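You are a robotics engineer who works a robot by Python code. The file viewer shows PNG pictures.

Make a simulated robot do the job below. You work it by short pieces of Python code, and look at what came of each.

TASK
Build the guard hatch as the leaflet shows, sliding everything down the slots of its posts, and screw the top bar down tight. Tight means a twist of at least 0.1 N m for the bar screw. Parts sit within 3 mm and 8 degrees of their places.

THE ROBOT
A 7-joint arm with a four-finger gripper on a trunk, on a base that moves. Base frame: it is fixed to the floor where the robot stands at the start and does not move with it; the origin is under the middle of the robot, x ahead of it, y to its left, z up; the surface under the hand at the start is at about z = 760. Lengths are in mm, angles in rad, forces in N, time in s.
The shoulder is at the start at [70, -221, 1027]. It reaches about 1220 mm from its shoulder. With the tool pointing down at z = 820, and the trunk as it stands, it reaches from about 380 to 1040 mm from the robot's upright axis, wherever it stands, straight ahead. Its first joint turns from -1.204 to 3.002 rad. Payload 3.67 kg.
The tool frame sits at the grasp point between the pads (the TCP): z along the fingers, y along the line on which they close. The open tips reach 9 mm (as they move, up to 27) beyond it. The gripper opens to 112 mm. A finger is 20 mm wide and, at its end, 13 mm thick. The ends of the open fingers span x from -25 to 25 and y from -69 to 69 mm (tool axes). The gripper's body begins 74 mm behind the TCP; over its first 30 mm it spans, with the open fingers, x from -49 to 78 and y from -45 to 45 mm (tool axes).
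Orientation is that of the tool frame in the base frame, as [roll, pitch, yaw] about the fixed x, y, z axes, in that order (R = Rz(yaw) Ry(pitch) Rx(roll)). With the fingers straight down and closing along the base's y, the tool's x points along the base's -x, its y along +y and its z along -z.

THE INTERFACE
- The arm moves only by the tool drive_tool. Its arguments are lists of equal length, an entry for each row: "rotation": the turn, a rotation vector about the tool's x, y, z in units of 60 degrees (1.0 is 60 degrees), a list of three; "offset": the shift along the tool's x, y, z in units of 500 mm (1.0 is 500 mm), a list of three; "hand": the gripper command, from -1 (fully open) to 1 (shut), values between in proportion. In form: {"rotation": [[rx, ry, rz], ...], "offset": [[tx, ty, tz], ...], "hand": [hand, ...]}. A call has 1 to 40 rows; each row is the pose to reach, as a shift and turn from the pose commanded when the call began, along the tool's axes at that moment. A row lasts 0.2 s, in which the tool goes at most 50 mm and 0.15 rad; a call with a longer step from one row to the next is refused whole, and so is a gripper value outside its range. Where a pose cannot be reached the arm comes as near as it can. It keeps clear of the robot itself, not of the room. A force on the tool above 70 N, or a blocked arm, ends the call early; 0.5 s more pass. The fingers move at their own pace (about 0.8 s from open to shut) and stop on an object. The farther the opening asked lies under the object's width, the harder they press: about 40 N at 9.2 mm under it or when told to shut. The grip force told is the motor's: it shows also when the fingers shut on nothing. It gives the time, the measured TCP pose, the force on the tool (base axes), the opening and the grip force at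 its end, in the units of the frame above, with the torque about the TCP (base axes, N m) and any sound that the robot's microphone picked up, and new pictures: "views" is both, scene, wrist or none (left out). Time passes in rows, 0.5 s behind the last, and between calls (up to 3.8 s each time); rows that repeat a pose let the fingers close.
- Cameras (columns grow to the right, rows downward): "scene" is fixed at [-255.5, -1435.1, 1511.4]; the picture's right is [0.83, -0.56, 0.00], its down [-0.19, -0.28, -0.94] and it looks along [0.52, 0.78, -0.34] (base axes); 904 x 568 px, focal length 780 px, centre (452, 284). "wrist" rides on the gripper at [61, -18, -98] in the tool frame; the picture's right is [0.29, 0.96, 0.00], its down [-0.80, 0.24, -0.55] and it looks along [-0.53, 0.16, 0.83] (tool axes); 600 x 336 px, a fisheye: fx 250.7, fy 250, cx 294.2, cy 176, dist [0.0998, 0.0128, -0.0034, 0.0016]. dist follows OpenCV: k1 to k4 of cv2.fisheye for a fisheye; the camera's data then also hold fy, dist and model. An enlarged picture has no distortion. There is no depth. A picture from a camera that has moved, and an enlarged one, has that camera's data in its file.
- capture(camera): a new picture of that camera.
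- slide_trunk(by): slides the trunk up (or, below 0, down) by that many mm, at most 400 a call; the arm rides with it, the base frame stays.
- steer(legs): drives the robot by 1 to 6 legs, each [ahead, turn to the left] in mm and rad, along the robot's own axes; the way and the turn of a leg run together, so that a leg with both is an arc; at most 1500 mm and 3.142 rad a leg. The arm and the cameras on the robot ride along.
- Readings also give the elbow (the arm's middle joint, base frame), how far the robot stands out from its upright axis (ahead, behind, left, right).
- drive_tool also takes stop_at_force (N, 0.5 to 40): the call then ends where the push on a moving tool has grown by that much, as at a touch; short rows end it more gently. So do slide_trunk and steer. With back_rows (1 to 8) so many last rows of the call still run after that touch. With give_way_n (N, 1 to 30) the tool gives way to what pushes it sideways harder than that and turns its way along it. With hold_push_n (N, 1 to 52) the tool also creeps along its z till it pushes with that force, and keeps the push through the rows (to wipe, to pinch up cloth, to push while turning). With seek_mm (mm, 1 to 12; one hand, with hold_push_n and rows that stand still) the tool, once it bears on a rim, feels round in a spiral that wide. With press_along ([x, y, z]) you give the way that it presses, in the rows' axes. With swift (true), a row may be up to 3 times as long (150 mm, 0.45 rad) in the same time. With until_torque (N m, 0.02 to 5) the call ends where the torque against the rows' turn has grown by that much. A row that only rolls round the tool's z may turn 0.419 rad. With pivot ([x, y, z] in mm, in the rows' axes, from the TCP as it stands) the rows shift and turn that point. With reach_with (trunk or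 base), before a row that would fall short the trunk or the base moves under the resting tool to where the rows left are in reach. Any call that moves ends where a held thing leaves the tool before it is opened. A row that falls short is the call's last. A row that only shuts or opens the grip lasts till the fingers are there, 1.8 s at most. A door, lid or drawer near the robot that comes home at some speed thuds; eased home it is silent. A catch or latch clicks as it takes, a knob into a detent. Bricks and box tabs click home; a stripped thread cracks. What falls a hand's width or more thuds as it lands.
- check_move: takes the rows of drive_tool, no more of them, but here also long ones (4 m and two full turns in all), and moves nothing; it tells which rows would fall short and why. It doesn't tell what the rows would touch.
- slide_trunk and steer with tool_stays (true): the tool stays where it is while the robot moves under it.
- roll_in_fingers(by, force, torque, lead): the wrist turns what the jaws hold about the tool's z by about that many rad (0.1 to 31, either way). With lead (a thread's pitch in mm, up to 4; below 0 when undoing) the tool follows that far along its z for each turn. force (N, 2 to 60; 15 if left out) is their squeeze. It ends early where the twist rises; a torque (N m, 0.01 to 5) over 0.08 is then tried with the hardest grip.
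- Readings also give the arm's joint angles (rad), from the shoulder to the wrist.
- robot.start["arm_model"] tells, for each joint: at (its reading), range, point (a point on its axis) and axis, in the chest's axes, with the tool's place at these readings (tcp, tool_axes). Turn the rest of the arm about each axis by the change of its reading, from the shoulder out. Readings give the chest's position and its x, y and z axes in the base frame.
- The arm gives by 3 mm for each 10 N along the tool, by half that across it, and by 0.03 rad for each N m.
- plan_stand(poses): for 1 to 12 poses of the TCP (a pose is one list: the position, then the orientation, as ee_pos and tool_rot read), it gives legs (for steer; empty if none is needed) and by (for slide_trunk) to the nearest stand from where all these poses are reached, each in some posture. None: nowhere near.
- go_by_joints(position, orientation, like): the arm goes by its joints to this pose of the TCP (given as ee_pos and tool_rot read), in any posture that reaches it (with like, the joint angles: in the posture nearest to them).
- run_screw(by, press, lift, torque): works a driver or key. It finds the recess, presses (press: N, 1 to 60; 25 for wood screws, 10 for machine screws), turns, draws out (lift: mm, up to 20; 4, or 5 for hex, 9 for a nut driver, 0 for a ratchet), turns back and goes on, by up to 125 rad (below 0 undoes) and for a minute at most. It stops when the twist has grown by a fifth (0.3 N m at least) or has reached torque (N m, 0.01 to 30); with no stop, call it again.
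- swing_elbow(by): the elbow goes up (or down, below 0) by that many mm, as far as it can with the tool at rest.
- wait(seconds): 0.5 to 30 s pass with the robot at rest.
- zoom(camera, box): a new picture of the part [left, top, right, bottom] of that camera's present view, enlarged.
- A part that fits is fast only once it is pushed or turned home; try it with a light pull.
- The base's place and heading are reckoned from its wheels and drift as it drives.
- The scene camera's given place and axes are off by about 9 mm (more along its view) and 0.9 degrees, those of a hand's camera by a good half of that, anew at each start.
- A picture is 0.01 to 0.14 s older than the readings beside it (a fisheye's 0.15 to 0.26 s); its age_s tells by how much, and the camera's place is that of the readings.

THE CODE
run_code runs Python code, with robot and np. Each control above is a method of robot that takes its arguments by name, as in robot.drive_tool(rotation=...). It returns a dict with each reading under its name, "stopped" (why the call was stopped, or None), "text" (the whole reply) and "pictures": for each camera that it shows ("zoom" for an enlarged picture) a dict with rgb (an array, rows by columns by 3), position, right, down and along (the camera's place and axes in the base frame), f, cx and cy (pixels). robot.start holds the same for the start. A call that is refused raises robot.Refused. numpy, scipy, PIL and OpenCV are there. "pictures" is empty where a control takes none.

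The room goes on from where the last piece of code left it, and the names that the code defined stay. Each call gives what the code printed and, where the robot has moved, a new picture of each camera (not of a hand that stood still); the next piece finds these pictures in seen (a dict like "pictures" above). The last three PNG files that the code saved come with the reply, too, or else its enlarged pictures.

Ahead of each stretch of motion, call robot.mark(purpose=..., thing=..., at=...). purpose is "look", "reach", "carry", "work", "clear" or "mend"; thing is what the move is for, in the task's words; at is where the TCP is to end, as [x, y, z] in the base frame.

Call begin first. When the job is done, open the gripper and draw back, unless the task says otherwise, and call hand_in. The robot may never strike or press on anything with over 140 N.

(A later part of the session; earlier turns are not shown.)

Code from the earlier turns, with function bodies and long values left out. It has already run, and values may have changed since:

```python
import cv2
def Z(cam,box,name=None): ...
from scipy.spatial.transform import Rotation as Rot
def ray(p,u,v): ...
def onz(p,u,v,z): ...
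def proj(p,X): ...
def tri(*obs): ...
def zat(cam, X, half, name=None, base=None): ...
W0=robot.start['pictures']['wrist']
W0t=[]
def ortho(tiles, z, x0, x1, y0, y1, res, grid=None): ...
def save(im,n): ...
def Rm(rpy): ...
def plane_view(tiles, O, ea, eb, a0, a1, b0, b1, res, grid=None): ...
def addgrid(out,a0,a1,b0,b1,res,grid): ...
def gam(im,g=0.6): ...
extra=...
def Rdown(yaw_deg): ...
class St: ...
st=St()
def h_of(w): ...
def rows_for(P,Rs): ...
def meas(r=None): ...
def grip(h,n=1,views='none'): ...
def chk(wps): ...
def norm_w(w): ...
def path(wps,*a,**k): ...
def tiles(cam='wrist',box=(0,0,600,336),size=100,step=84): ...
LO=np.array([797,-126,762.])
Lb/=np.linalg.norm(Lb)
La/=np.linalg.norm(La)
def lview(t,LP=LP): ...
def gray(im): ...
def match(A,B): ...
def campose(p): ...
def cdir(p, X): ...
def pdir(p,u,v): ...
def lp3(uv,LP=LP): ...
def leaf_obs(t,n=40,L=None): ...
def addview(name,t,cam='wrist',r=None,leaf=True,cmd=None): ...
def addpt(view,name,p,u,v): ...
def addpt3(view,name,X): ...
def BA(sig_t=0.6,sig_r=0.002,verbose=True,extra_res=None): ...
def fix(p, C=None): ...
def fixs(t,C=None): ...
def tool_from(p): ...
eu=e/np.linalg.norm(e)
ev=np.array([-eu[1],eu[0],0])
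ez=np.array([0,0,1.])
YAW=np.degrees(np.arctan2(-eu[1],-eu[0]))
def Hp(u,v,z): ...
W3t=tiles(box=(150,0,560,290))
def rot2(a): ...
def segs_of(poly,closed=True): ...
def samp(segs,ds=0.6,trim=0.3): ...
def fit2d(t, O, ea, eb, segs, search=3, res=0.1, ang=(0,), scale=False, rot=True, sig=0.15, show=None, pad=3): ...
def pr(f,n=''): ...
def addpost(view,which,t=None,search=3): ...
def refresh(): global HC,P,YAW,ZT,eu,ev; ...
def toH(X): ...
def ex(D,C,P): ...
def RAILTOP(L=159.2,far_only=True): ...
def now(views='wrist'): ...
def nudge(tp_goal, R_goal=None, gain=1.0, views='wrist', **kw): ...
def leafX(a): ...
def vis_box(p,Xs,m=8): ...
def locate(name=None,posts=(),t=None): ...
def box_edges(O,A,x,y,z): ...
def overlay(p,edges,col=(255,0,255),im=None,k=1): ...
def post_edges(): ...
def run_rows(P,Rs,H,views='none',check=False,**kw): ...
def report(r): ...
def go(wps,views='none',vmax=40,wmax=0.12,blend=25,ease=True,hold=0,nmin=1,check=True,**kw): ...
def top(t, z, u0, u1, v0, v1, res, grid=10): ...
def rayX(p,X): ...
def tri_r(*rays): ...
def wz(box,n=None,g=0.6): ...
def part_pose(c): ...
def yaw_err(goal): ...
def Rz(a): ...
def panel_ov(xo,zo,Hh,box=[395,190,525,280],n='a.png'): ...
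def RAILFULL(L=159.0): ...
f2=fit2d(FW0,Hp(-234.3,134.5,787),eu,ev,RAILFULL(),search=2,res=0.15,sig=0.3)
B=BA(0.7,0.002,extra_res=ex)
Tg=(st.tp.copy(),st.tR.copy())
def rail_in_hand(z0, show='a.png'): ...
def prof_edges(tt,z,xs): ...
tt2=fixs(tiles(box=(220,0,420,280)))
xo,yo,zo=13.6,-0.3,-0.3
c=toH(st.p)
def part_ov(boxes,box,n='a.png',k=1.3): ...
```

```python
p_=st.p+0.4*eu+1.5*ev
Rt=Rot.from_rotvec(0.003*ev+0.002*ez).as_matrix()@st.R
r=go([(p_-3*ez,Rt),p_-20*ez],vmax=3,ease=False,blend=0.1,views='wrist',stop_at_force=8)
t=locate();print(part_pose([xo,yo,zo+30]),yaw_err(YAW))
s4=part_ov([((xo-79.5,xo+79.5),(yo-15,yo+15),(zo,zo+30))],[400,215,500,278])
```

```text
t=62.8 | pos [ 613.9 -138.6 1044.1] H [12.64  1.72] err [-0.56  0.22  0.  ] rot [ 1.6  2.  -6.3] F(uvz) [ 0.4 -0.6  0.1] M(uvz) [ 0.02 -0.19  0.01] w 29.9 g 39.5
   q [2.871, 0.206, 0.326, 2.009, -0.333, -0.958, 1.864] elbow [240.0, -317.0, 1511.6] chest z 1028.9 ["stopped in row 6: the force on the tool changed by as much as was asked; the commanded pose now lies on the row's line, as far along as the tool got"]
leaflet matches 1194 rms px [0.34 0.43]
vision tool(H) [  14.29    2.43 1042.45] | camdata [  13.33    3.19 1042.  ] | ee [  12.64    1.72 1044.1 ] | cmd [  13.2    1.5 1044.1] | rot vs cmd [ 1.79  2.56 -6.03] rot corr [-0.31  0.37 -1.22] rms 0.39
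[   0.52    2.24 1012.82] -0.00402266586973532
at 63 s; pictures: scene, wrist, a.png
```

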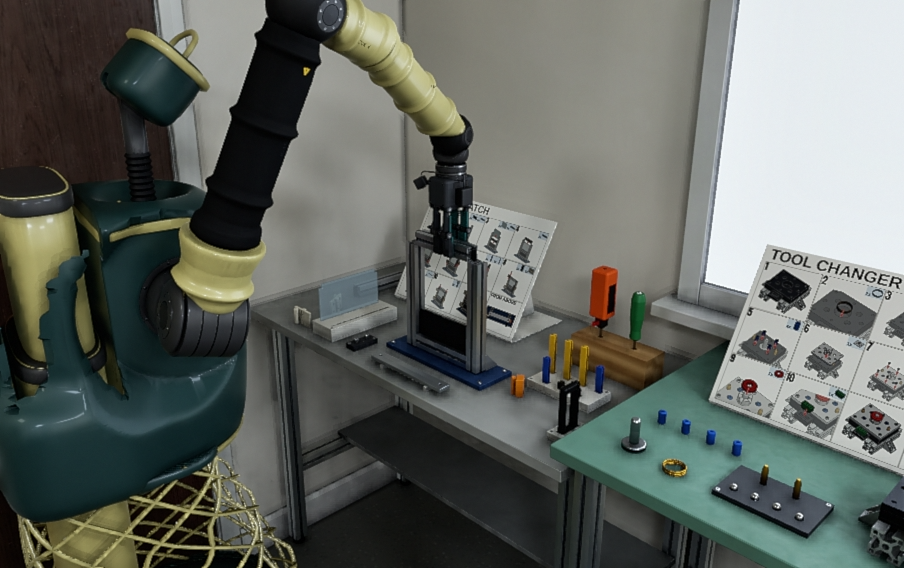

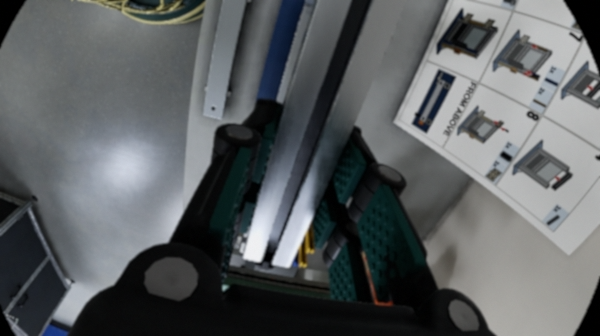

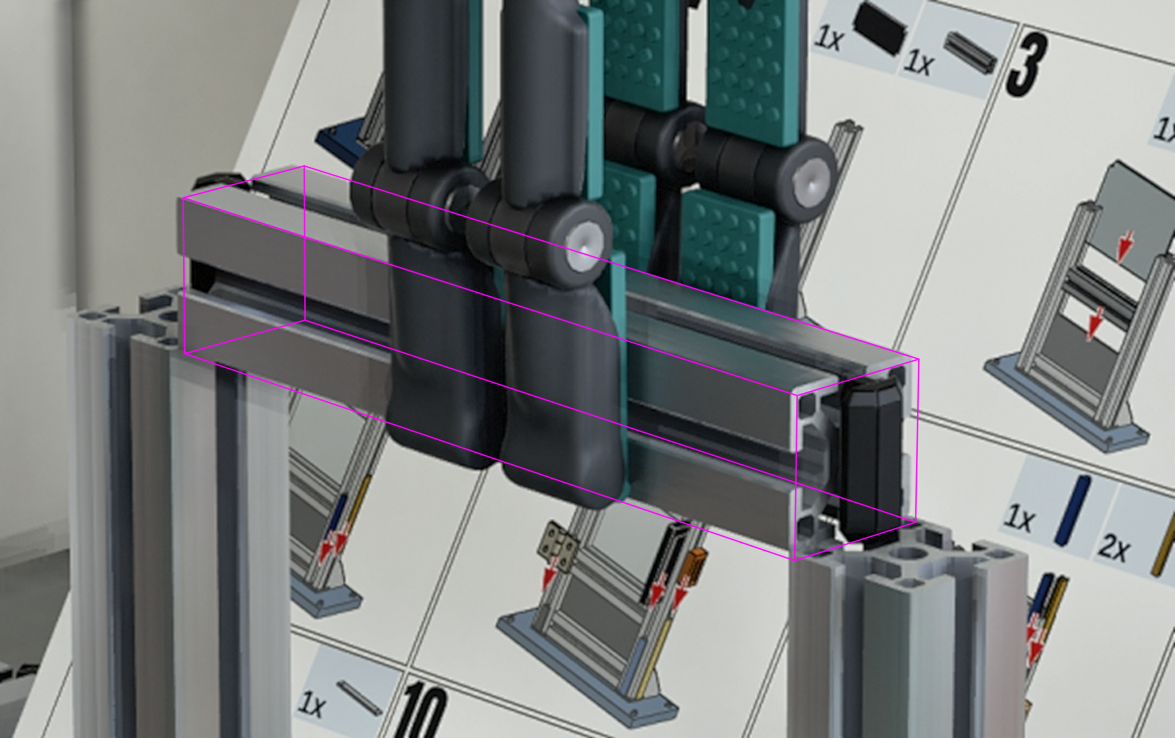

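```python
p_=st.p-0.2*eu-1.7*ev
Rt=Rz(0.004)@st.R
r=go([(p_+0.5*ez,Rt),p_-14*ez],vmax=1.8,ease=False,blend=0.05,views='wrist',stop_at_force=9)
t=locate();print(part_pose([xo,yo,zo+30]),yaw_err(YAW))
s4=part_ov([((xo-79.5,xo+79.5),(yo-15,yo+15),(zo,zo+30))],[400,215,500,278])
```

```text
t=65.0 | pos [ 612.7 -139.6 1030.8] H [13.41  0.37] err [0.41 0.57 0.7 ] rot [ 2.6  2.  -4.3] F(uvz) [ 3.9  1.2 -1. ] M(uvz) [ 0.02 -0.   -0.18] w 29.9 g 40.0
   q [2.862, 0.201, 0.321, 2.026, -0.337, -0.929, 1.862] elbow [245.9, -315.8, 1512.7] chest z 1028.9 
leaflet matches 1114 rms px [0.35 0.4 ]
vision tool(H) [  14.26    0.12 1030.33] | camdata [  13.79    0.18 1029.93] | ee [  13.41    0.37 1030.8 ] | cmd [  13.    -0.2 1030.1] | rot vs cmd [ 3.55  4.01 -5.56] rot corr [ 2.65  1.1  -2.86] rms 0.31
[   0.45   -0.08 1000.73] 0.00045461380530342765
at 65 s; pictures: scene, wrist, a.png
```

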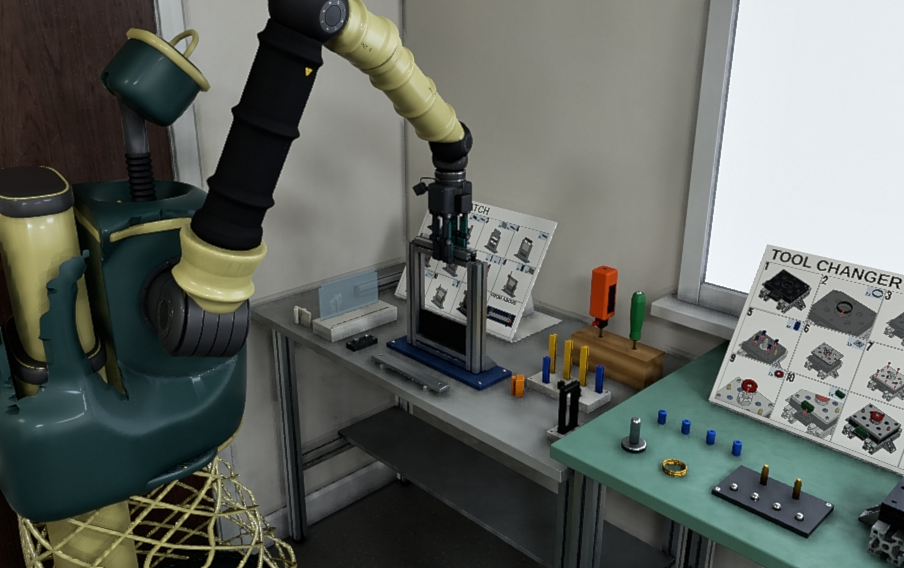

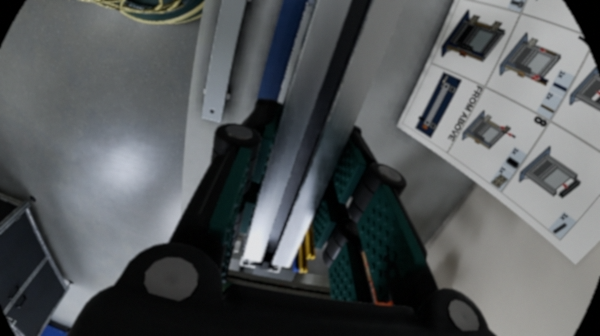

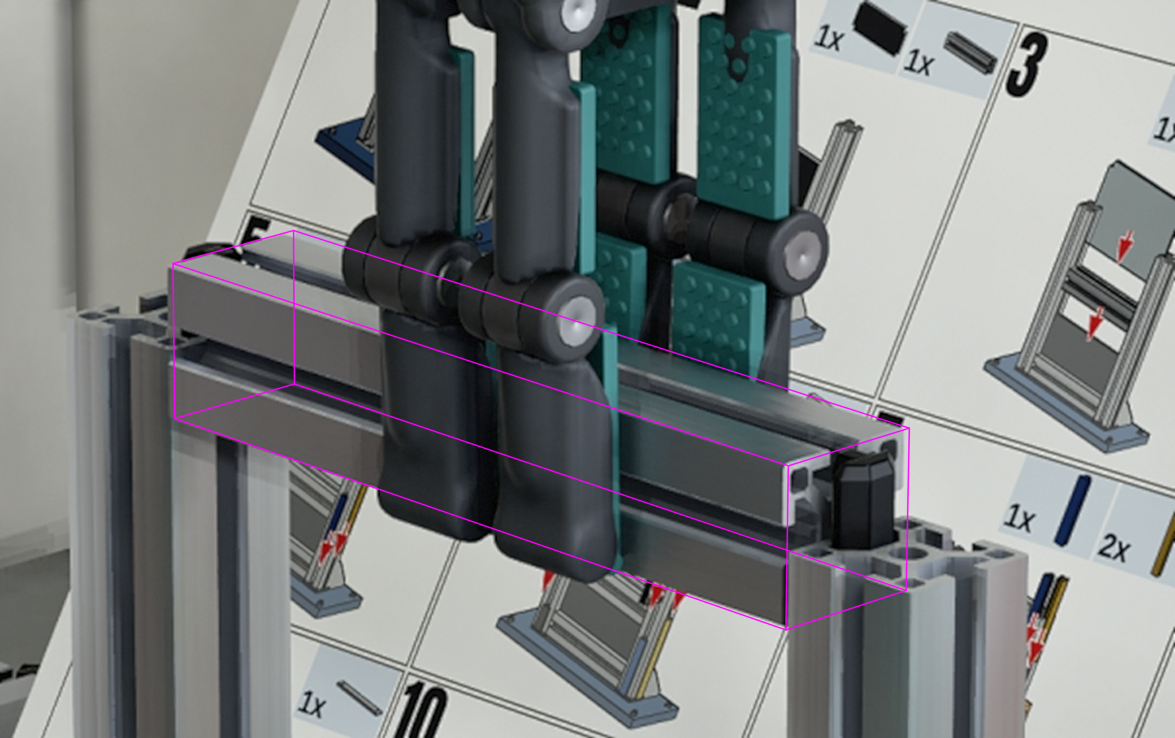

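```python
p_=st.p+0.7*eu+0.4*ev
r=go([(p_-10*ez,Rz(-0.004)@st.R),p_+(902-p_[2])*ez],vmax=22,blend=1)
r=go([st.p+(876-st.p[2])*ez],vmax=3,ease=False,views='wrist',stop_at_force=11)
t=locate();print(part_pose([xo,yo,zo+30]),yaw_err(YAW))
s4=part_ov([((xo-79.5,xo+79.5),(yo-15,yo+15),(zo,zo+30))],[390,290,510,365])
```

```text
t=67.0 | pos [ 611.7 -139.3  899.3] H [12.94 -0.56] err [-0.76 -0.76 -2.7 ] rot [ 0.6  2.  -0.3] F(uvz) [ 1.3  1.8 -2.3] M(uvz) [ 0.02 -0.11 -0.12] w 29.9 g 39.5
   q [2.697, 0.145, 0.274, 2.115, -0.396, -0.663, 1.902] elbow [324.6, -289.1, 1477.2] chest z 1029.3 
t=69.4 | pos [ 612.6 -139.9  882.8] H [13.69  0.22] err [-0.01  0.02  0.  ] rot [ 3.6 -2.   1.7] F(uvz) [-0.2 -0.8  1.9] M(uvz) [-0.01 -0.11 -0.05] w 29.9 g 39.7
   q [2.67, 0.127, 0.262, 2.121, -0.396, -0.625, 1.897] elbow [334.5, -282.2, 1472.3] chest z 1029.4 ["stopped in row 9: the force on the tool changed by as much as was asked; the commanded pose now lies on the row's line, as far along as the tool got"]
leaflet matches 481 rms px [0.35 0.36]
vision tool(H) [ 14.49   0.72 881.29] | camdata [ 14.07   1.06 881.28] | ee [ 13.69   0.22 882.8 ] | cmd [ 13.7   0.2 882.8] | rot vs cmd [ 1.05 -1.01  0.57] rot corr [ 1.    0.44 -1.18] rms 0.31
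[  0.83   0.42 851.61] 0.002575012206634142
at 69 s; pictures: scene, wrist, a.png
```

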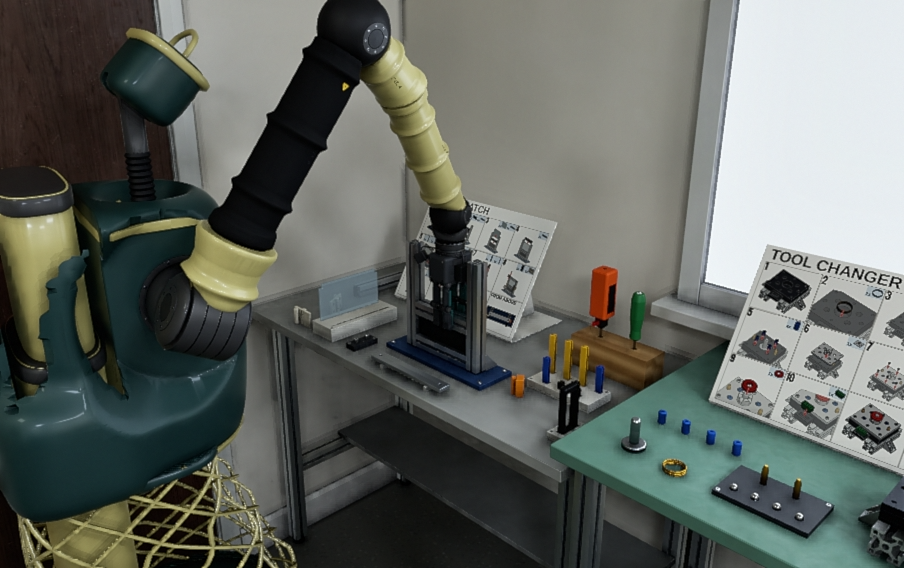

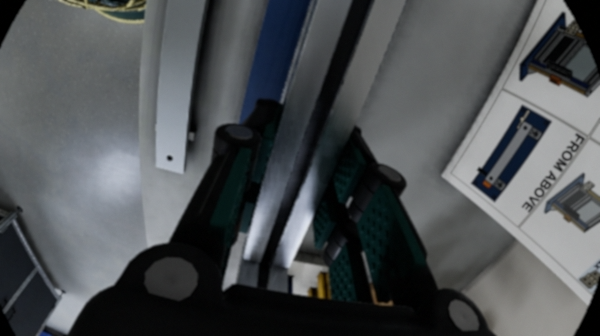

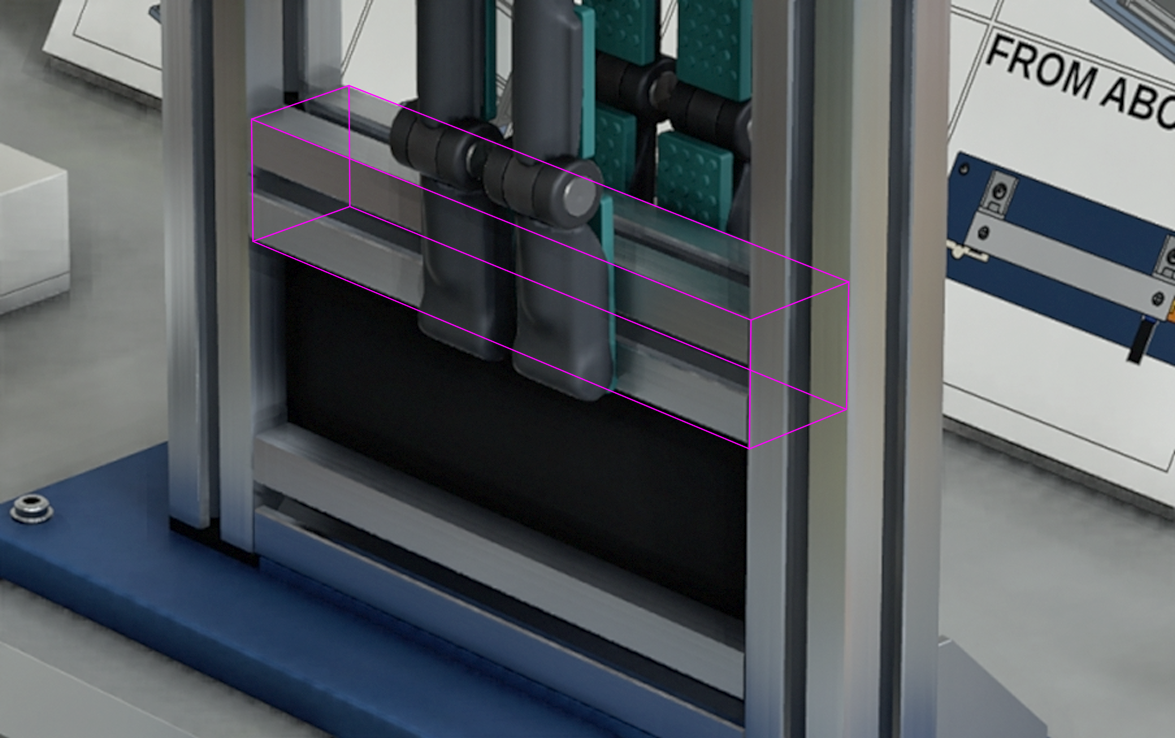

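```python
robot.mark(purpose='clear',thing='second rail',at=Hp(14,0,1060).tolist())
grip(h_of(42))
r=go([Hp(13.7,0,1010)],vmax=45)
robot.mark(purpose='reach',thing='clear panel',at=Hp(-317.2,-5.5,889).tolist())
r=go([Hp(13.7,0,1075),(Hp(-120,-3,1085),Rdown(YAW+40),h_of(30)),(Hp(-270,-5,1060),Rdown(YAW+85),h_of(22)),(Hp(-317.9,-5,1000),Rdown(YAW+90)),Hp(-317.9,-5,922)],views='wrist')
t=locate('W10')
Fp=fixs(tiles(box=(220,0,400,280)),st.C)
save(gam(top(Fp,881.3,-360,-280,-100,80,0.2),0.8),'a.png')
```

```text
t=70.2 | pos [ 613.2 -140.   880.6] H [13.9   0.79] err [ 0.2   0.59 -2.2 ] rot [ 3.6 -2.   1.7] F(uvz) [-0.  -0.   0.4] M(uvz) [ 0.01 -0.03  0.02] w 41.4 g 0.1
   q [2.67, 0.127, 0.262, 2.122, -0.396, -0.623, 1.897] elbow [334.5, -282.2, 1472.3] chest z 1029.5 
t=71.6 | pos [ 614.  -140.1 1011.2] H [14.13  1.56] err [0.43 1.56 1.2 ] rot [ 3.6 -2.   1.7] F(uvz) [ 0.3 -0.4 -0.1] M(uvz) [-0.04  0.02 -0.01] w 41.4 g 0.1
   q [2.841, 0.188, 0.311, 2.046, -0.34, -0.887, 1.861] elbow [253.4, -305.6, 1506.5] chest z 1029.2 
t=76.1 | pos [550.5 186.3 921.5] H [-318.34   -3.64] err [-0.44  1.36 -0.5 ] rot [-1.  -1.6  0.1] F(uvz) [-0.1  1.1 -0.7] M(uvz) [0.   0.02 0.  ] w 22.0 g 0.0
   q [2.499, -0.044, 0.892, 1.906, -0.618, -0.874, 1.049] elbow [401.7, -170.7, 1430.9] chest z 1028.7 
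leaflet matches 722 rms px [0.4 0.4]
vision tool(H) [-317.93   -6.27  920.08] | camdata [-316.58   -5.31  921.51] | ee [-318.34   -3.64  921.5 ] | cmd [-317.9   -5.   922. ] | rot vs cmd [-1.92 -3.65  0.21] rot corr [ 0.35 -2.17 -0.5 ] rms 0.57
at 76 s; pictures: scene, wrist, a.png
```

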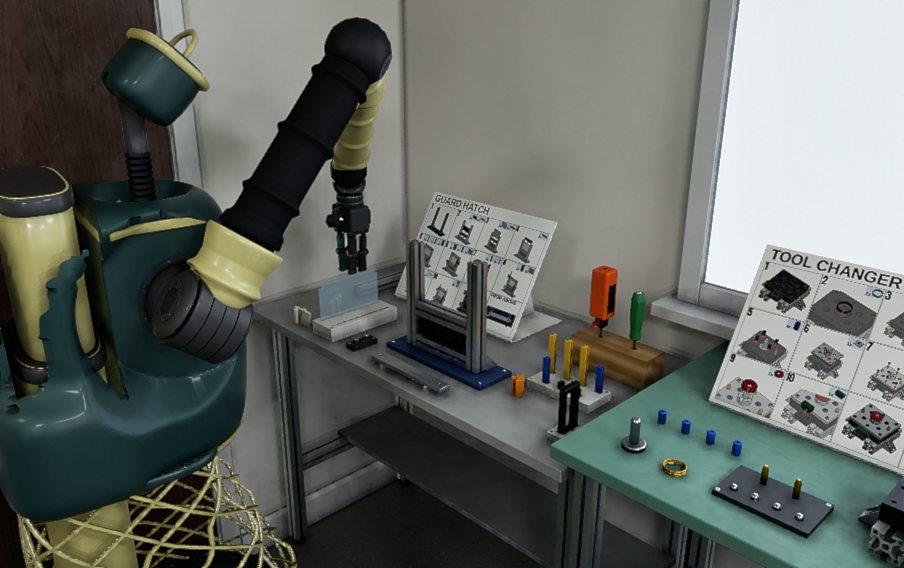

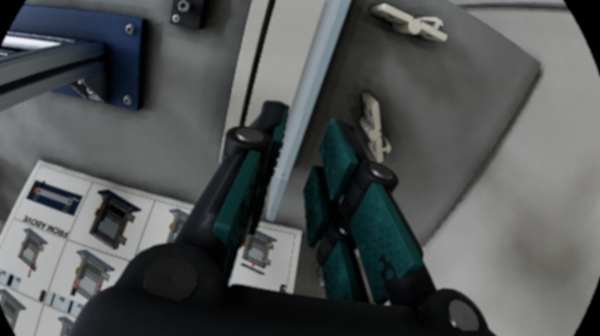

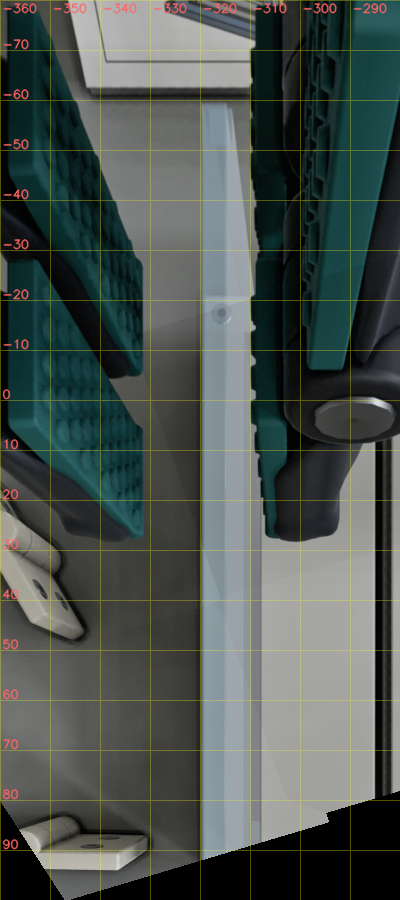

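```python
W10t=fixs(tiles(box=(330,0,500,190),size=70,step=56),st.C)
r=go([st.p+(Hp(-317.3,-5.3,889)-st.tp)],vmax=15)
r=grip(1.0,1,views='wrist')
t=locate();Tg=(st.tp.copy(),st.tR.copy())
pc=Tg[1].T@(Hp(-317.1,-19.7,881.3)-Tg[0]);pcb=Tg[1].T@(Hp(-317.1,-19.7,773)-Tg[0]);print('panel top middle in tool',pc,'shoulder level',pcb)
xo,zo=pc[0],pc[2]
robot.mark(purpose='carry',thing='clear panel',at=Hp(xo,0,1000).tolist())
r=go([st.p+42*ez],vmax=12,stop_at_force=15)
if r['stopped'] is None:
    r=go([Hp(-317,-5,1040),(Hp(-265,0,1160),Rdown(YAW+68)),(Hp(-70,0,1185),Rdown(YAW+5)),(Hp(xo-1,0,1180),Rdown(YAW)),Hp(xo-1,0,1148)],views='wrist')
    t=locate('W11');print(part_pose([xo,0,zo+108]),yaw_err(YAW))
    s4=part_ov([((xo-86.8,xo+86.8),(-2.5,2.5),(zo+10,zo+108))],[385,160,535,275])
```

```text
t=77.2 | pos [551.6 187.  892.2] H [-318.84   -2.44] err [-1.57  1.6   1.28] rot [-1.  -1.6  0.1] F(uvz) [ 0.1 -0.1 -0.7] M(uvz) [0.01 0.03 0.  ] w 22.0 g 0.1
   q [2.473, -0.075, 0.862, 1.913, -0.632, -0.82, 1.056] elbow [406.4, -156.3, 1423.3] chest z 1028.7 
t=78.0 | pos [551.8 186.7 892. ] H [-318.51   -2.29] err [-1.24  1.74  1.08] rot [-1.  -1.6  0.1] F(uvz) [-0.  -0.1  0.1] M(uvz) [-0.05 -0.01  0.  ] w 5.1 g 39.0
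   q [2.473, -0.075, 0.86, 1.913, -0.632, -0.82, 1.056] elbow [409.9, -157.2, 1424.0] chest z 1028.7 
leaflet matches 635 rms px [0.41 0.38]
vision tool(H) [-317.32   -3.91  889.58] | camdata [-316.93   -2.45  889.67] | ee [-318.51   -2.29  892.  ] | cmd [-317.27   -4.03  890.92] | rot vs cmd [-3.   -3.03  0.34] rot corr [ 0.07 -1.94  1.03] rms 0.39
panel top middle in tool [15.77 -0.19  8.33] shoulder level [ 15.44   0.14 116.63]
t=80.2 | pos [551.  186.1 932.3] H [-318.06   -3.19] err [-0.79  0.85 -0.62] rot [-1.  -1.6  0.1] F(uvz) [ 0.8  0.4 -1.4] M(uvz) [0.   0.01 0.01] w 5.1 g 38.7
   q [2.51, -0.038, 0.897, 1.899, -0.607, -0.89, 1.04] elbow [394.4, -172.9, 1432.9] chest z 1028.7 
t=84.8 | pos [ 612.5 -142.4 1148.4] H [16.14 -0.32] err [ 1.37 -0.32  0.4 ] rot [-0.4 -5.  -0.3] F(uvz) [ 0.3 -0.7 -0.4] M(uvz) [ 0.04 -0.01  0.01] w 5.1 g 38.7
   q [2.779, 0.517, 0.696, 1.89, -0.646, -1.339, 2.176] elbow [262.2, -458.5, 1452.2] chest z 1029.5 
leaflet matches 1127 rms px [0.35 0.46]
vision tool(H) [  15.57    1.09 1147.11] | camdata [  15.69    1.53 1147.64] | ee [  16.14   -0.32 1148.4 ] | cmd [  14.77    0.   1148.  ] | rot vs cmd [-0.89 -5.12 -0.98] rot corr [-0.39 -0.49 -0.99] rms 0.37
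[   0.4     1.01 1030.71] -0.000980884110483693
at 85 s; pictures: scene, wrist, a.png
```

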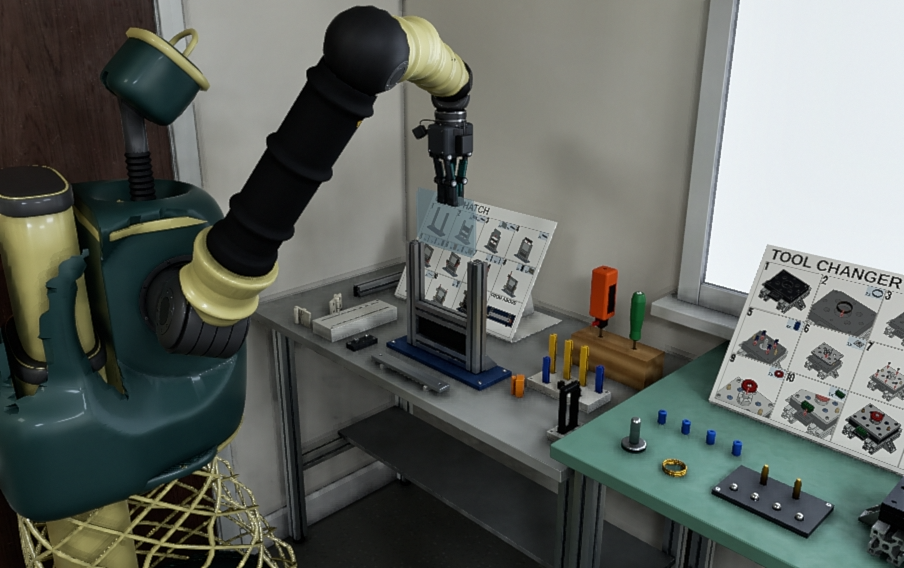

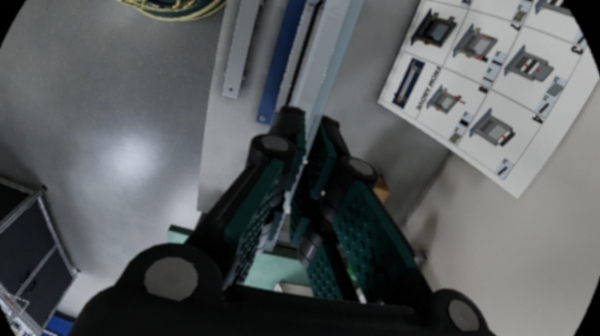

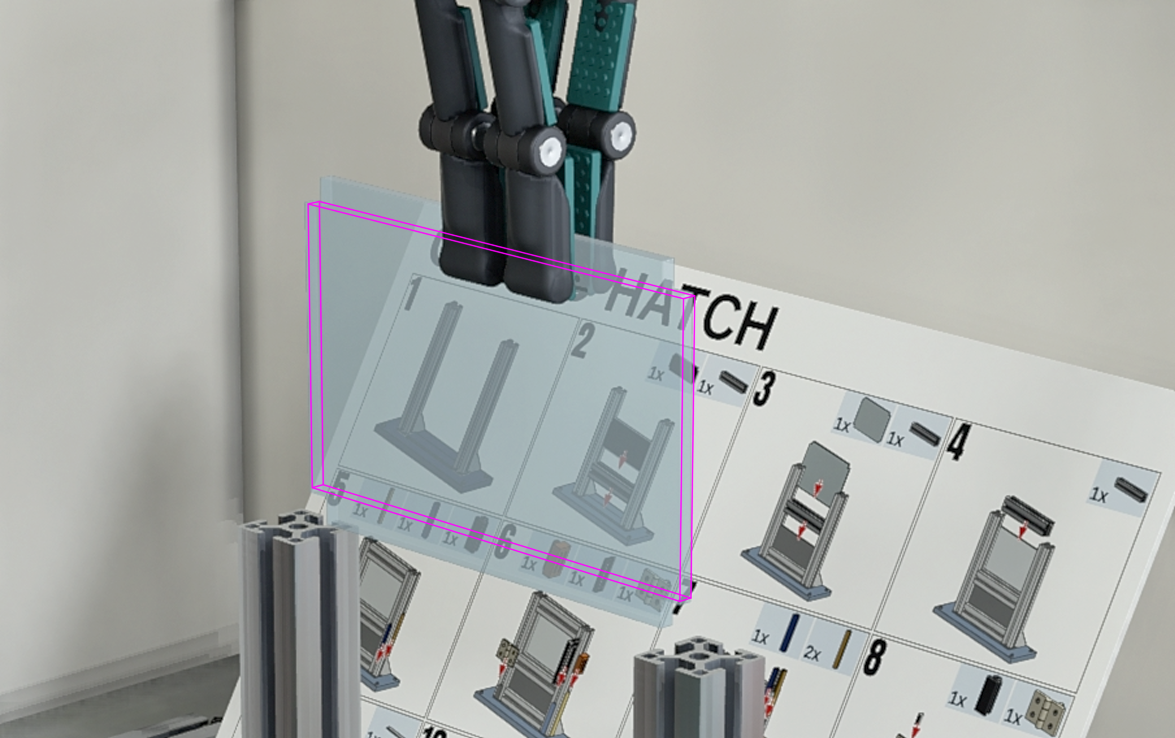

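```python
p_=st.p-0.6*eu-0.7*ev
r=go([p_-3*ez,p_-12*ez],vmax=4,ease=False,blend=0.1,views='wrist',stop_at_force=8)
t=locate();print(part_pose([pcb[0],0,zo+108]),yaw_err(YAW))
s4=part_ov([((xo-86.8,xo+86.8),(-2.5,2.5),(zo+10,zo+108))],[400,215,500,278])
```

```text
t=86.0 | pos [ 612.4 -141.4 1136.9] H [15.13 -0.24] err [0.96 0.46 0.9 ] rot [-0.4 -5.  -0.3] F(uvz) [-0.3  0.5 -0.7] M(uvz) [ 0.   -0.03  0.  ] w 5.1 g 38.3
   q [2.775, 0.515, 0.688, 1.908, -0.651, -1.314, 2.182] elbow [264.2, -457.6, 1454.2] chest z 1029.5 
leaflet matches 1165 rms px [0.36 0.43]
vision tool(H) [  14.7    -0.46 1136.81] | camdata [  14.54    0.74 1134.8 ] | ee [  15.13   -0.24 1136.9 ] | cmd [  14.17   -0.7  1136.  ] | rot vs cmd [ 0.11 -4.35  0.39] rot corr [-0.93 -0.96 -1.33] rms 0.50
[  -0.23   -0.45 1020.41] 0.00038586457602018953
at 86 s; pictures: scene, wrist, a.png
```

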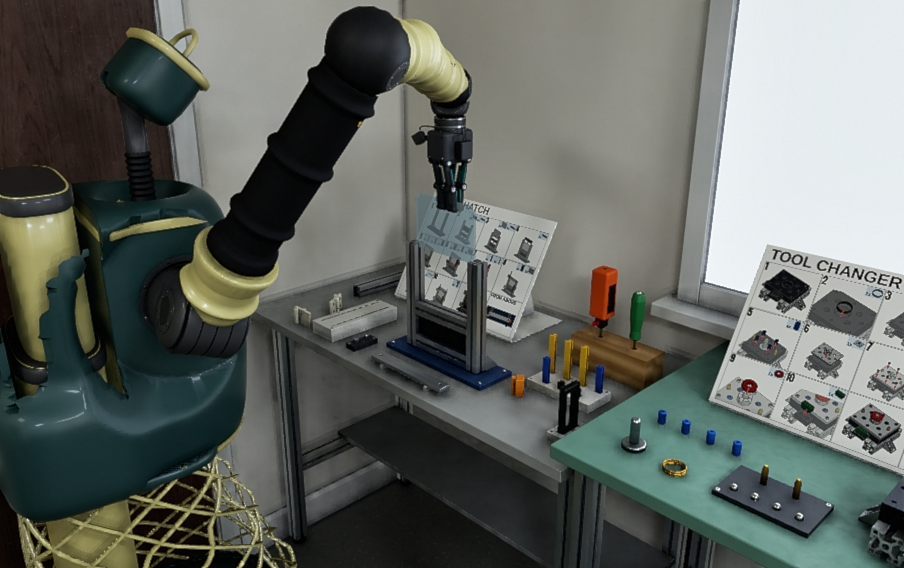

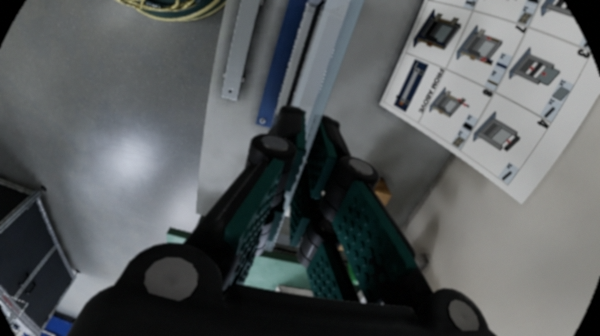

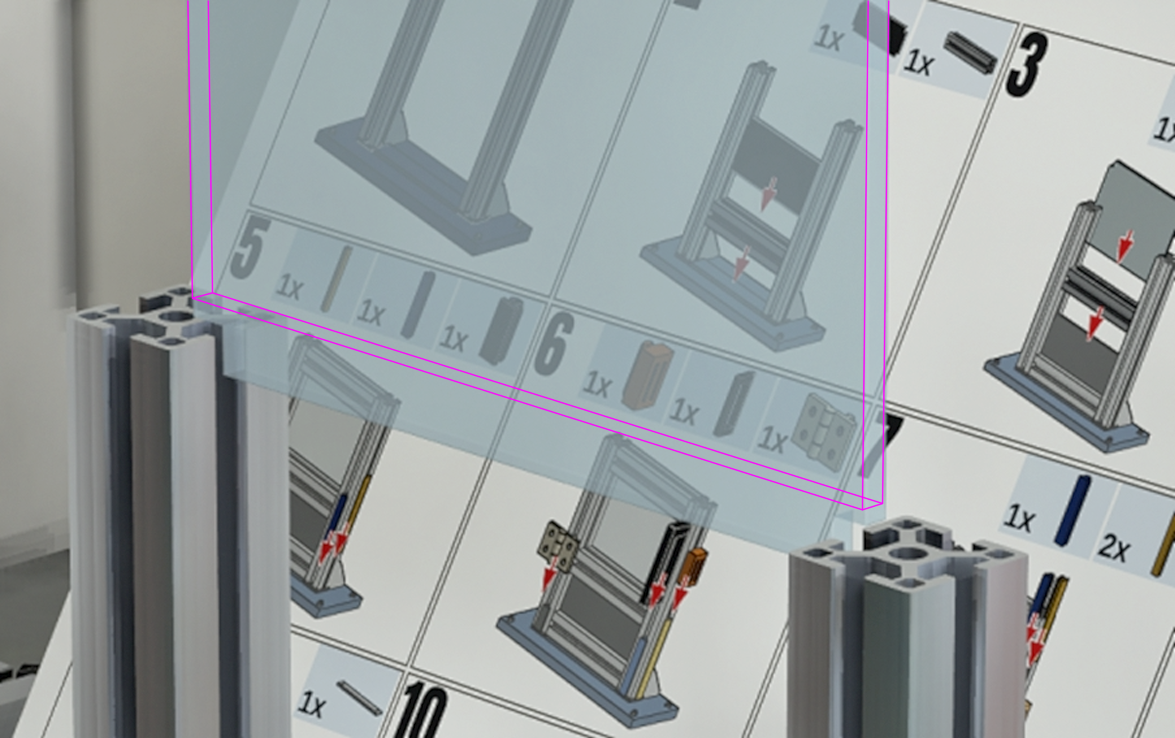

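```python
p_=st.p+0.2*eu+0.25*ev
r=go([p_-2*ez,p_-17*ez],vmax=3,ease=False,blend=0.1,stop_at_force=8)
if r['stopped'] is None and r['ft_force'][2]<4:
    r=go([st.p+0.2*ev+(1018-st.p[2])*ez],vmax=22,blend=1)
    r=go([st.p+(992-st.p[2])*ez],vmax=3,ease=False,views='wrist',stop_at_force=10)
t=locate();print(part_pose([xo,0,zo]))
s4=part_ov([((xo-86.8,xo+86.8),(-2.5,2.5),(zo+10,zo+108))],[370,235,540,350])
```

```text
t=87.6 | pos [ 612.2 -140.6 1118.9] H [14.31 -0.3 ] err [-0.06  0.15 -0.1 ] rot [-0.4 -5.  -0.3] F(uvz) [ 0.1  0.6 -1. ] M(uvz) [-0.01 -0.02  0.02] w 5.1 g 39.0
   q [2.766, 0.511, 0.672, 1.93, -0.661, -1.279, 2.187] elbow [266.8, -455.3, 1451.1] chest z 1029.5 
t=89.4 | pos [ 612.3 -139.1 1017. ] H [12.85  0.06] err [-1.52  0.31 -1.  ] rot [-0.4 -5.  -0.3] F(uvz) [-0.5  0.4 -1.2] M(uvz) [ 0.01 -0.04  0.01] w 5.1 g 39.3
   q [2.681, 0.501, 0.62, 2.039, -0.756, -1.103, 2.248] elbow [307.1, -452.0, 1432.8] chest z 1028.7 
t=91.6 | pos [ 612.8 -140.8 1002. ] H [14.61  0.26] err [0.24 0.51 0.  ] rot [ 0.6  1.  -4.3] F(uvz) [0.2 0.2 2.3] M(uvz) [ 0.05 -0.03 -0.02] w 5.1 g 38.4
   q [2.663, 0.504, 0.611, 2.053, -0.773, -1.073, 2.26] elbow [311.3, -453.4, 1426.3] chest z 1028.9 ["stopped in row 9: the force on the tool changed by as much as was asked; the commanded pose now lies on the row's line, as far along as the tool got"]
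leaflet matches 1030 rms px [0.34 0.39]
vision tool(H) [  14.85    0.34 1000.19] | camdata [  15.44    1.49 1000.2 ] | ee [  14.61    0.26 1002.  ] | cmd [  14.37   -0.25 1002.  ] | rot vs cmd [ 0.81  2.35 -1.84] rot corr [-0.56 -1.01  0.27] rms 0.31
[ -0.94   0.37 991.9 ]
at 92 s; pictures: scene, wrist, a.png
```

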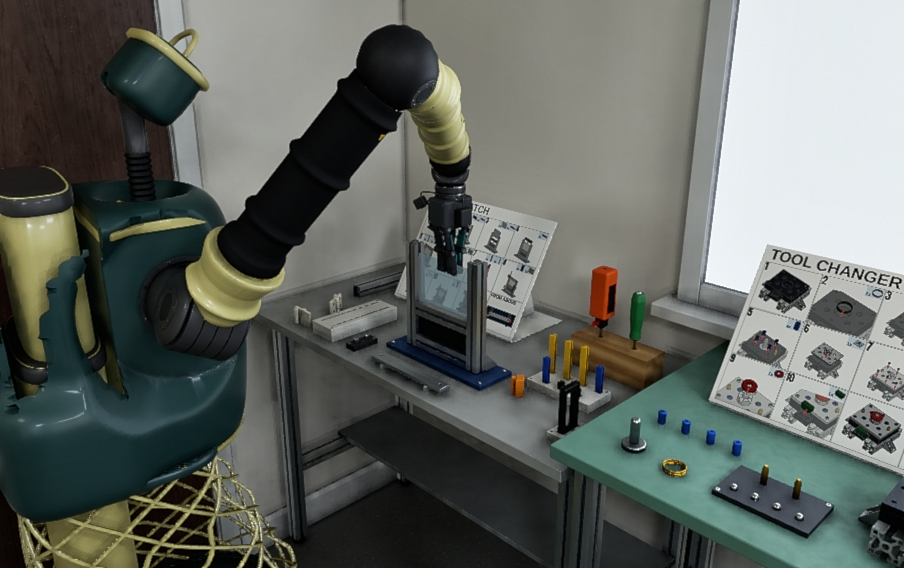

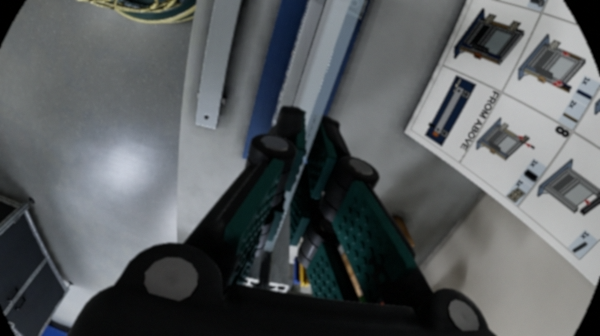

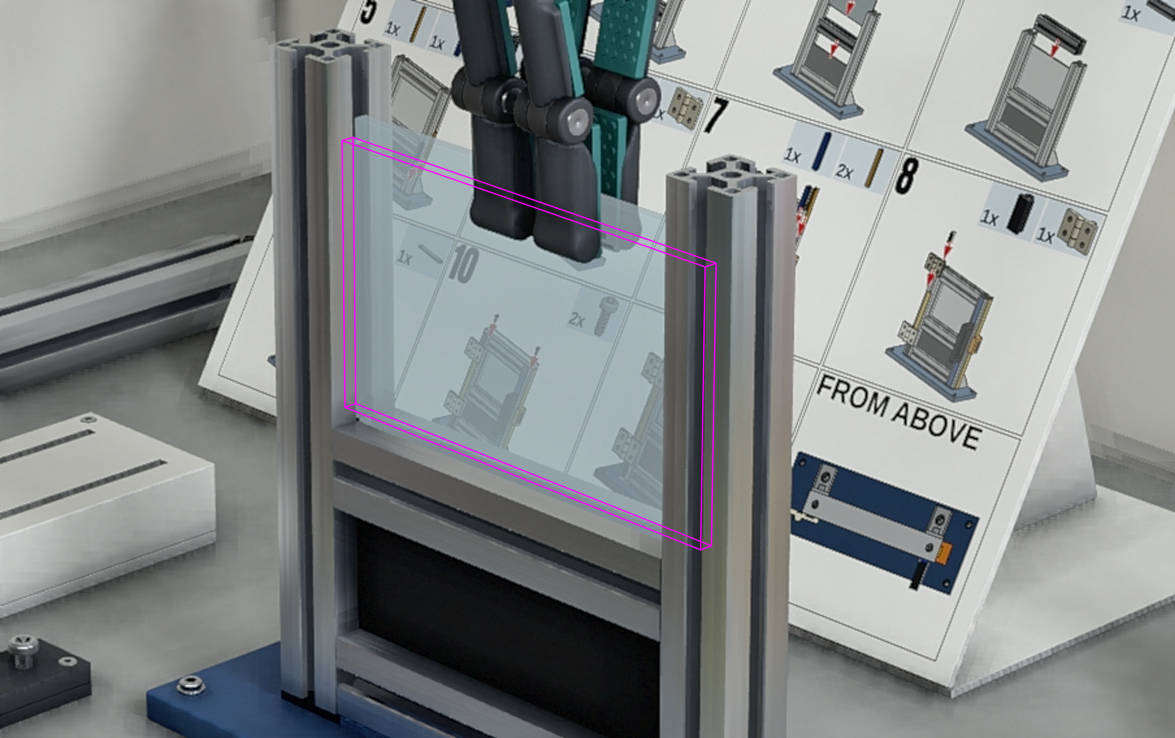

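```python
FW0=fixs(W0t+extra,B['C']['W0'])
print('table corner',toH(onz(fix(W0,B['C']['W0']),541,48,757)),'edge',toH(onz(fix(W0,B['C']['W0']),480,188,757)))
f3=fit2d(FW0,Hp(-455,186.5,787),ev,-eu,RAILFULL(),search=2,res=0.15,sig=0.3);pr(f3);c3=toH(f3['X']);print(c3)
y3=YAW+90+f3['ang']
chk([(Hp(14,0,1075),Rdown(YAW)),(Hp(c3[0],c3[1]+14,1060),Rdown(y3)),(Hp(c3[0],c3[1]+14,790),Rdown(y3))])
robot.mark(purpose='clear',thing='clear panel',at=Hp(14,0,1070).tolist())
grip(h_of(24))
r=go([(Hp(14.4,0,1050),None,h_of(30))],vmax=40)
robot.mark(purpose='reach',thing='third rail',at=Hp(c3[0],c3[1]+14,790).tolist())
r=go([(Hp(5,5,1085),None,h_of(36)),(Hp(-200,90,1090),Rdown(YAW+45),h_of(46)),(Hp(-420,180,1040),Rdown(y3)),Hp(c3[0],c3[1]+14,950),Hp(c3[0],c3[1]+14,848)],views='wrist')
t=locate('W12')
Fp=fixs(tiles(box=(220,0,400,280)),st.C)
f=fit2d(Fp,f3['X'],-ev,eu,RAILFULL(),search=3,show='a.png');pr(f);print(toH(f['X']))
```

```text
table corner [-574.36 -147.92  757.  ] edge [-585.01  270.03  757.  ]
 d [-0.69 -0.39] ang -0.15 s 1.0000 q 0.39 [713.08 353.71 787.  ]
[-454.61  185.81  787.  ]
every row is in reach
t=92.1 | pos [ 611.5 -139.9 1000.2] H [13.5  -0.87] err [-0.87 -0.62 -1.8 ] rot [-0.6  1.  -4.3] F(uvz) [0.5 0.3 0.1] M(uvz) [ 0.01 -0.01 -0.03] w 23.8 g 0.1
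   q [2.665, 0.504, 0.611, 2.054, -0.773, -1.072, 2.26] elbow [311.0, -451.3, 1428.3] chest z 1028.9 
t=93.0 | pos [ 612.5 -141.4 1049.9] H [15.15 -0.15] err [ 0.75 -0.15 -0.1 ] rot [ 0.6  1.  -4.3] F(uvz) [-0.8  0.   0.4] M(uvz) [ 0.04 -0.02  0.  ] w 30.0 g 0.2
   q [2.71, 0.518, 0.641, 2.011, -0.726, -1.161, 2.231] elbow [290.4, -459.5, 1435.5] chest z 1028.9 
t=97.5 | pos [726.8 356.6 845.9] H [-455.04  199.82] err [-0.43  0.01 -2.1 ] rot [-2.  -0.4 -0.3] F(uvz) [ 0.2 -0.6 -0.8] M(uvz) [-0.02  0.02  0.04] w 46.1 g 0.1
   q [1.983, -0.255, 1.059, 1.166, -0.92, -1.222, 1.019] elbow [532.4, -59.4, 1210.9] chest z 1028.6 
leaflet matches 109 rms px [0.43 0.46]
vision tool(H) [-454.33  198.48  847.15] | camdata [-453.96  198.57  844.14] | ee [-455.04  199.82  845.9 ] | cmd [-454.61  199.81  848.  ] | rot vs cmd [ 0.2  -1.73  0.1 ] rot corr [ 2.14 -1.19 -0.6 ] rms 0.75
 d [-1.41  0.61] ang -0.26 s 1.0000 q 0.65 [714.58 353.36 787.  ]
[-454.    187.22  787.  ]
at 98 s; pictures: scene, wrist, a.png
```

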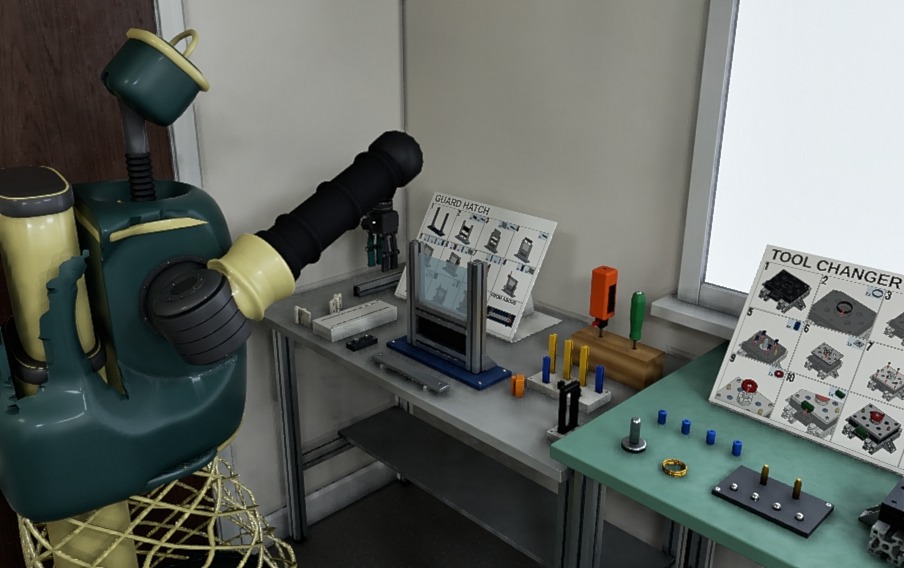

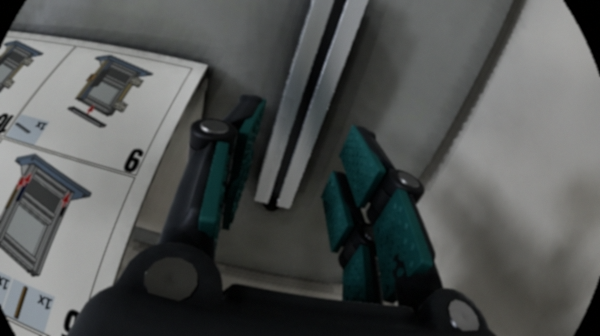

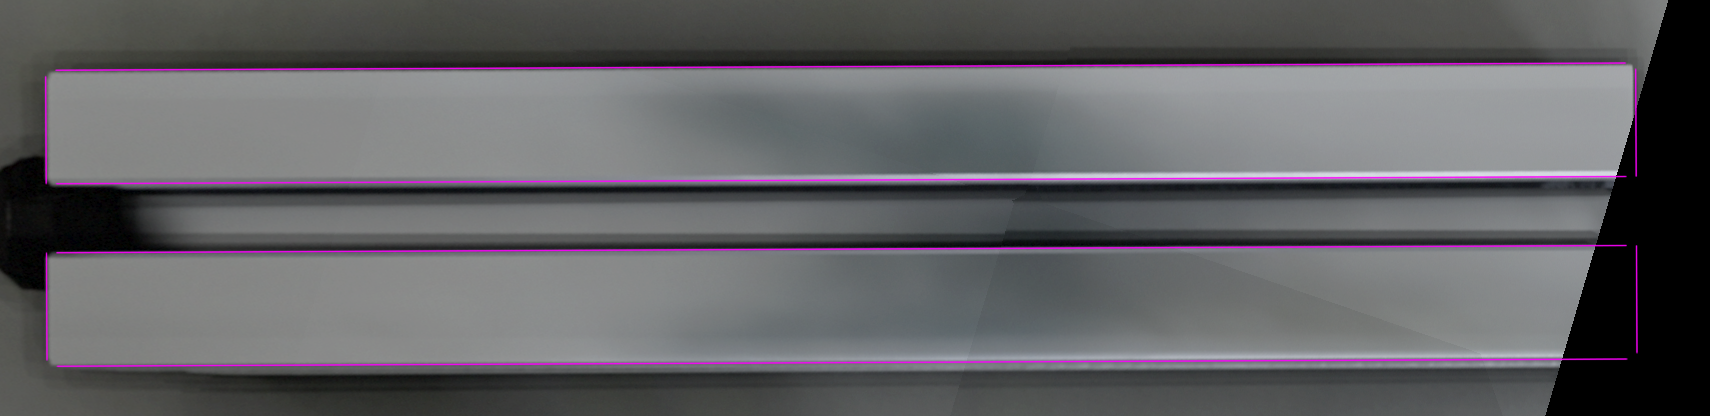

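```python
LP2=dict(O=LO,ea=-La,eb=-Lb,a0=-440,a1=-300,b0=-215,b1=10,res=0.22)
save(gam(plane_view(t,**LP2),0.7),'b.png')
r=go([st.p+2*ev+0.3*eu-57.5*ez],vmax=20)
r=grip(1.0,1,views='wrist')
t=locate();Tg=(st.tp.copy(),st.tR.copy())
tt3=fixs(tiles(box=(220,0,420,280)))
e,xe=prof_edges(tt3,2.0,[(-62,-52),(-50,-40),(40,50),(55,65)]);print(e,'widths',e[:,3]-e[:,0],'end',xe)
print('expected',Tg[1].T@(f['X']-Tg[0]))
tp,tR=tool_from(tt3[0]);save(gam(plane_view(tt3,tp+2*tR[:,2],tR[:,0],tR[:,1],-80,80,-25,25,0.125,5),0.7),'a.png')
```

```text
t=99.0 | pos [729.4 356.1 788.3] H [-454.09  202.29] err [ 0.21  0.48 -2.2 ] rot [-0.  -0.4 -0.3] F(uvz) [-0.  -0.7  0.7] M(uvz) [-0.01  0.03  0.01] w 46.1 g 0.0
   q [1.925, -0.271, 1.014, 1.161, -0.948, -1.164, 1.025] elbow [539.9, -49.0, 1180.5] chest z 1028.0 
t=100.3 | pos [728.6 357.5 788.7] H [-455.61  201.75] err [-1.3  -0.06 -1.8 ] rot [-0.  -0.4 -0.3] F(uvz) [0.  0.2 0. ] M(uvz) [ 0.04 -0.03 -0.02] w 30.1 g 39.7
   q [1.925, -0.272, 1.012, 1.161, -0.946, -1.164, 1.025] elbow [539.9, -49.0, 1180.5] chest z 1028.0 
vision tool(H) [-453.96  202.13  787.71] | camdata [-453.96  202.13  787.71] | ee [-455.61  201.75  788.7 ] | cmd [-454.31  201.81  790.5 ] | rot vs cmd [-1.46  1.65  0.7 ] rot corr [0. 0. 0.] rms 0.00
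[[-14.83  -3.41   3.47  15.01]
 [-14.83  -3.44   2.93  14.99]
 [-14.85  -3.43   3.48  14.97]
 [-14.85  -3.44   3.47  14.96]] widths [29.84 29.82 29.81 29.81] end -67.24
expected [14.91  0.01  0.74]
at 100 s; pictures: scene, wrist, b.png, a.png
```

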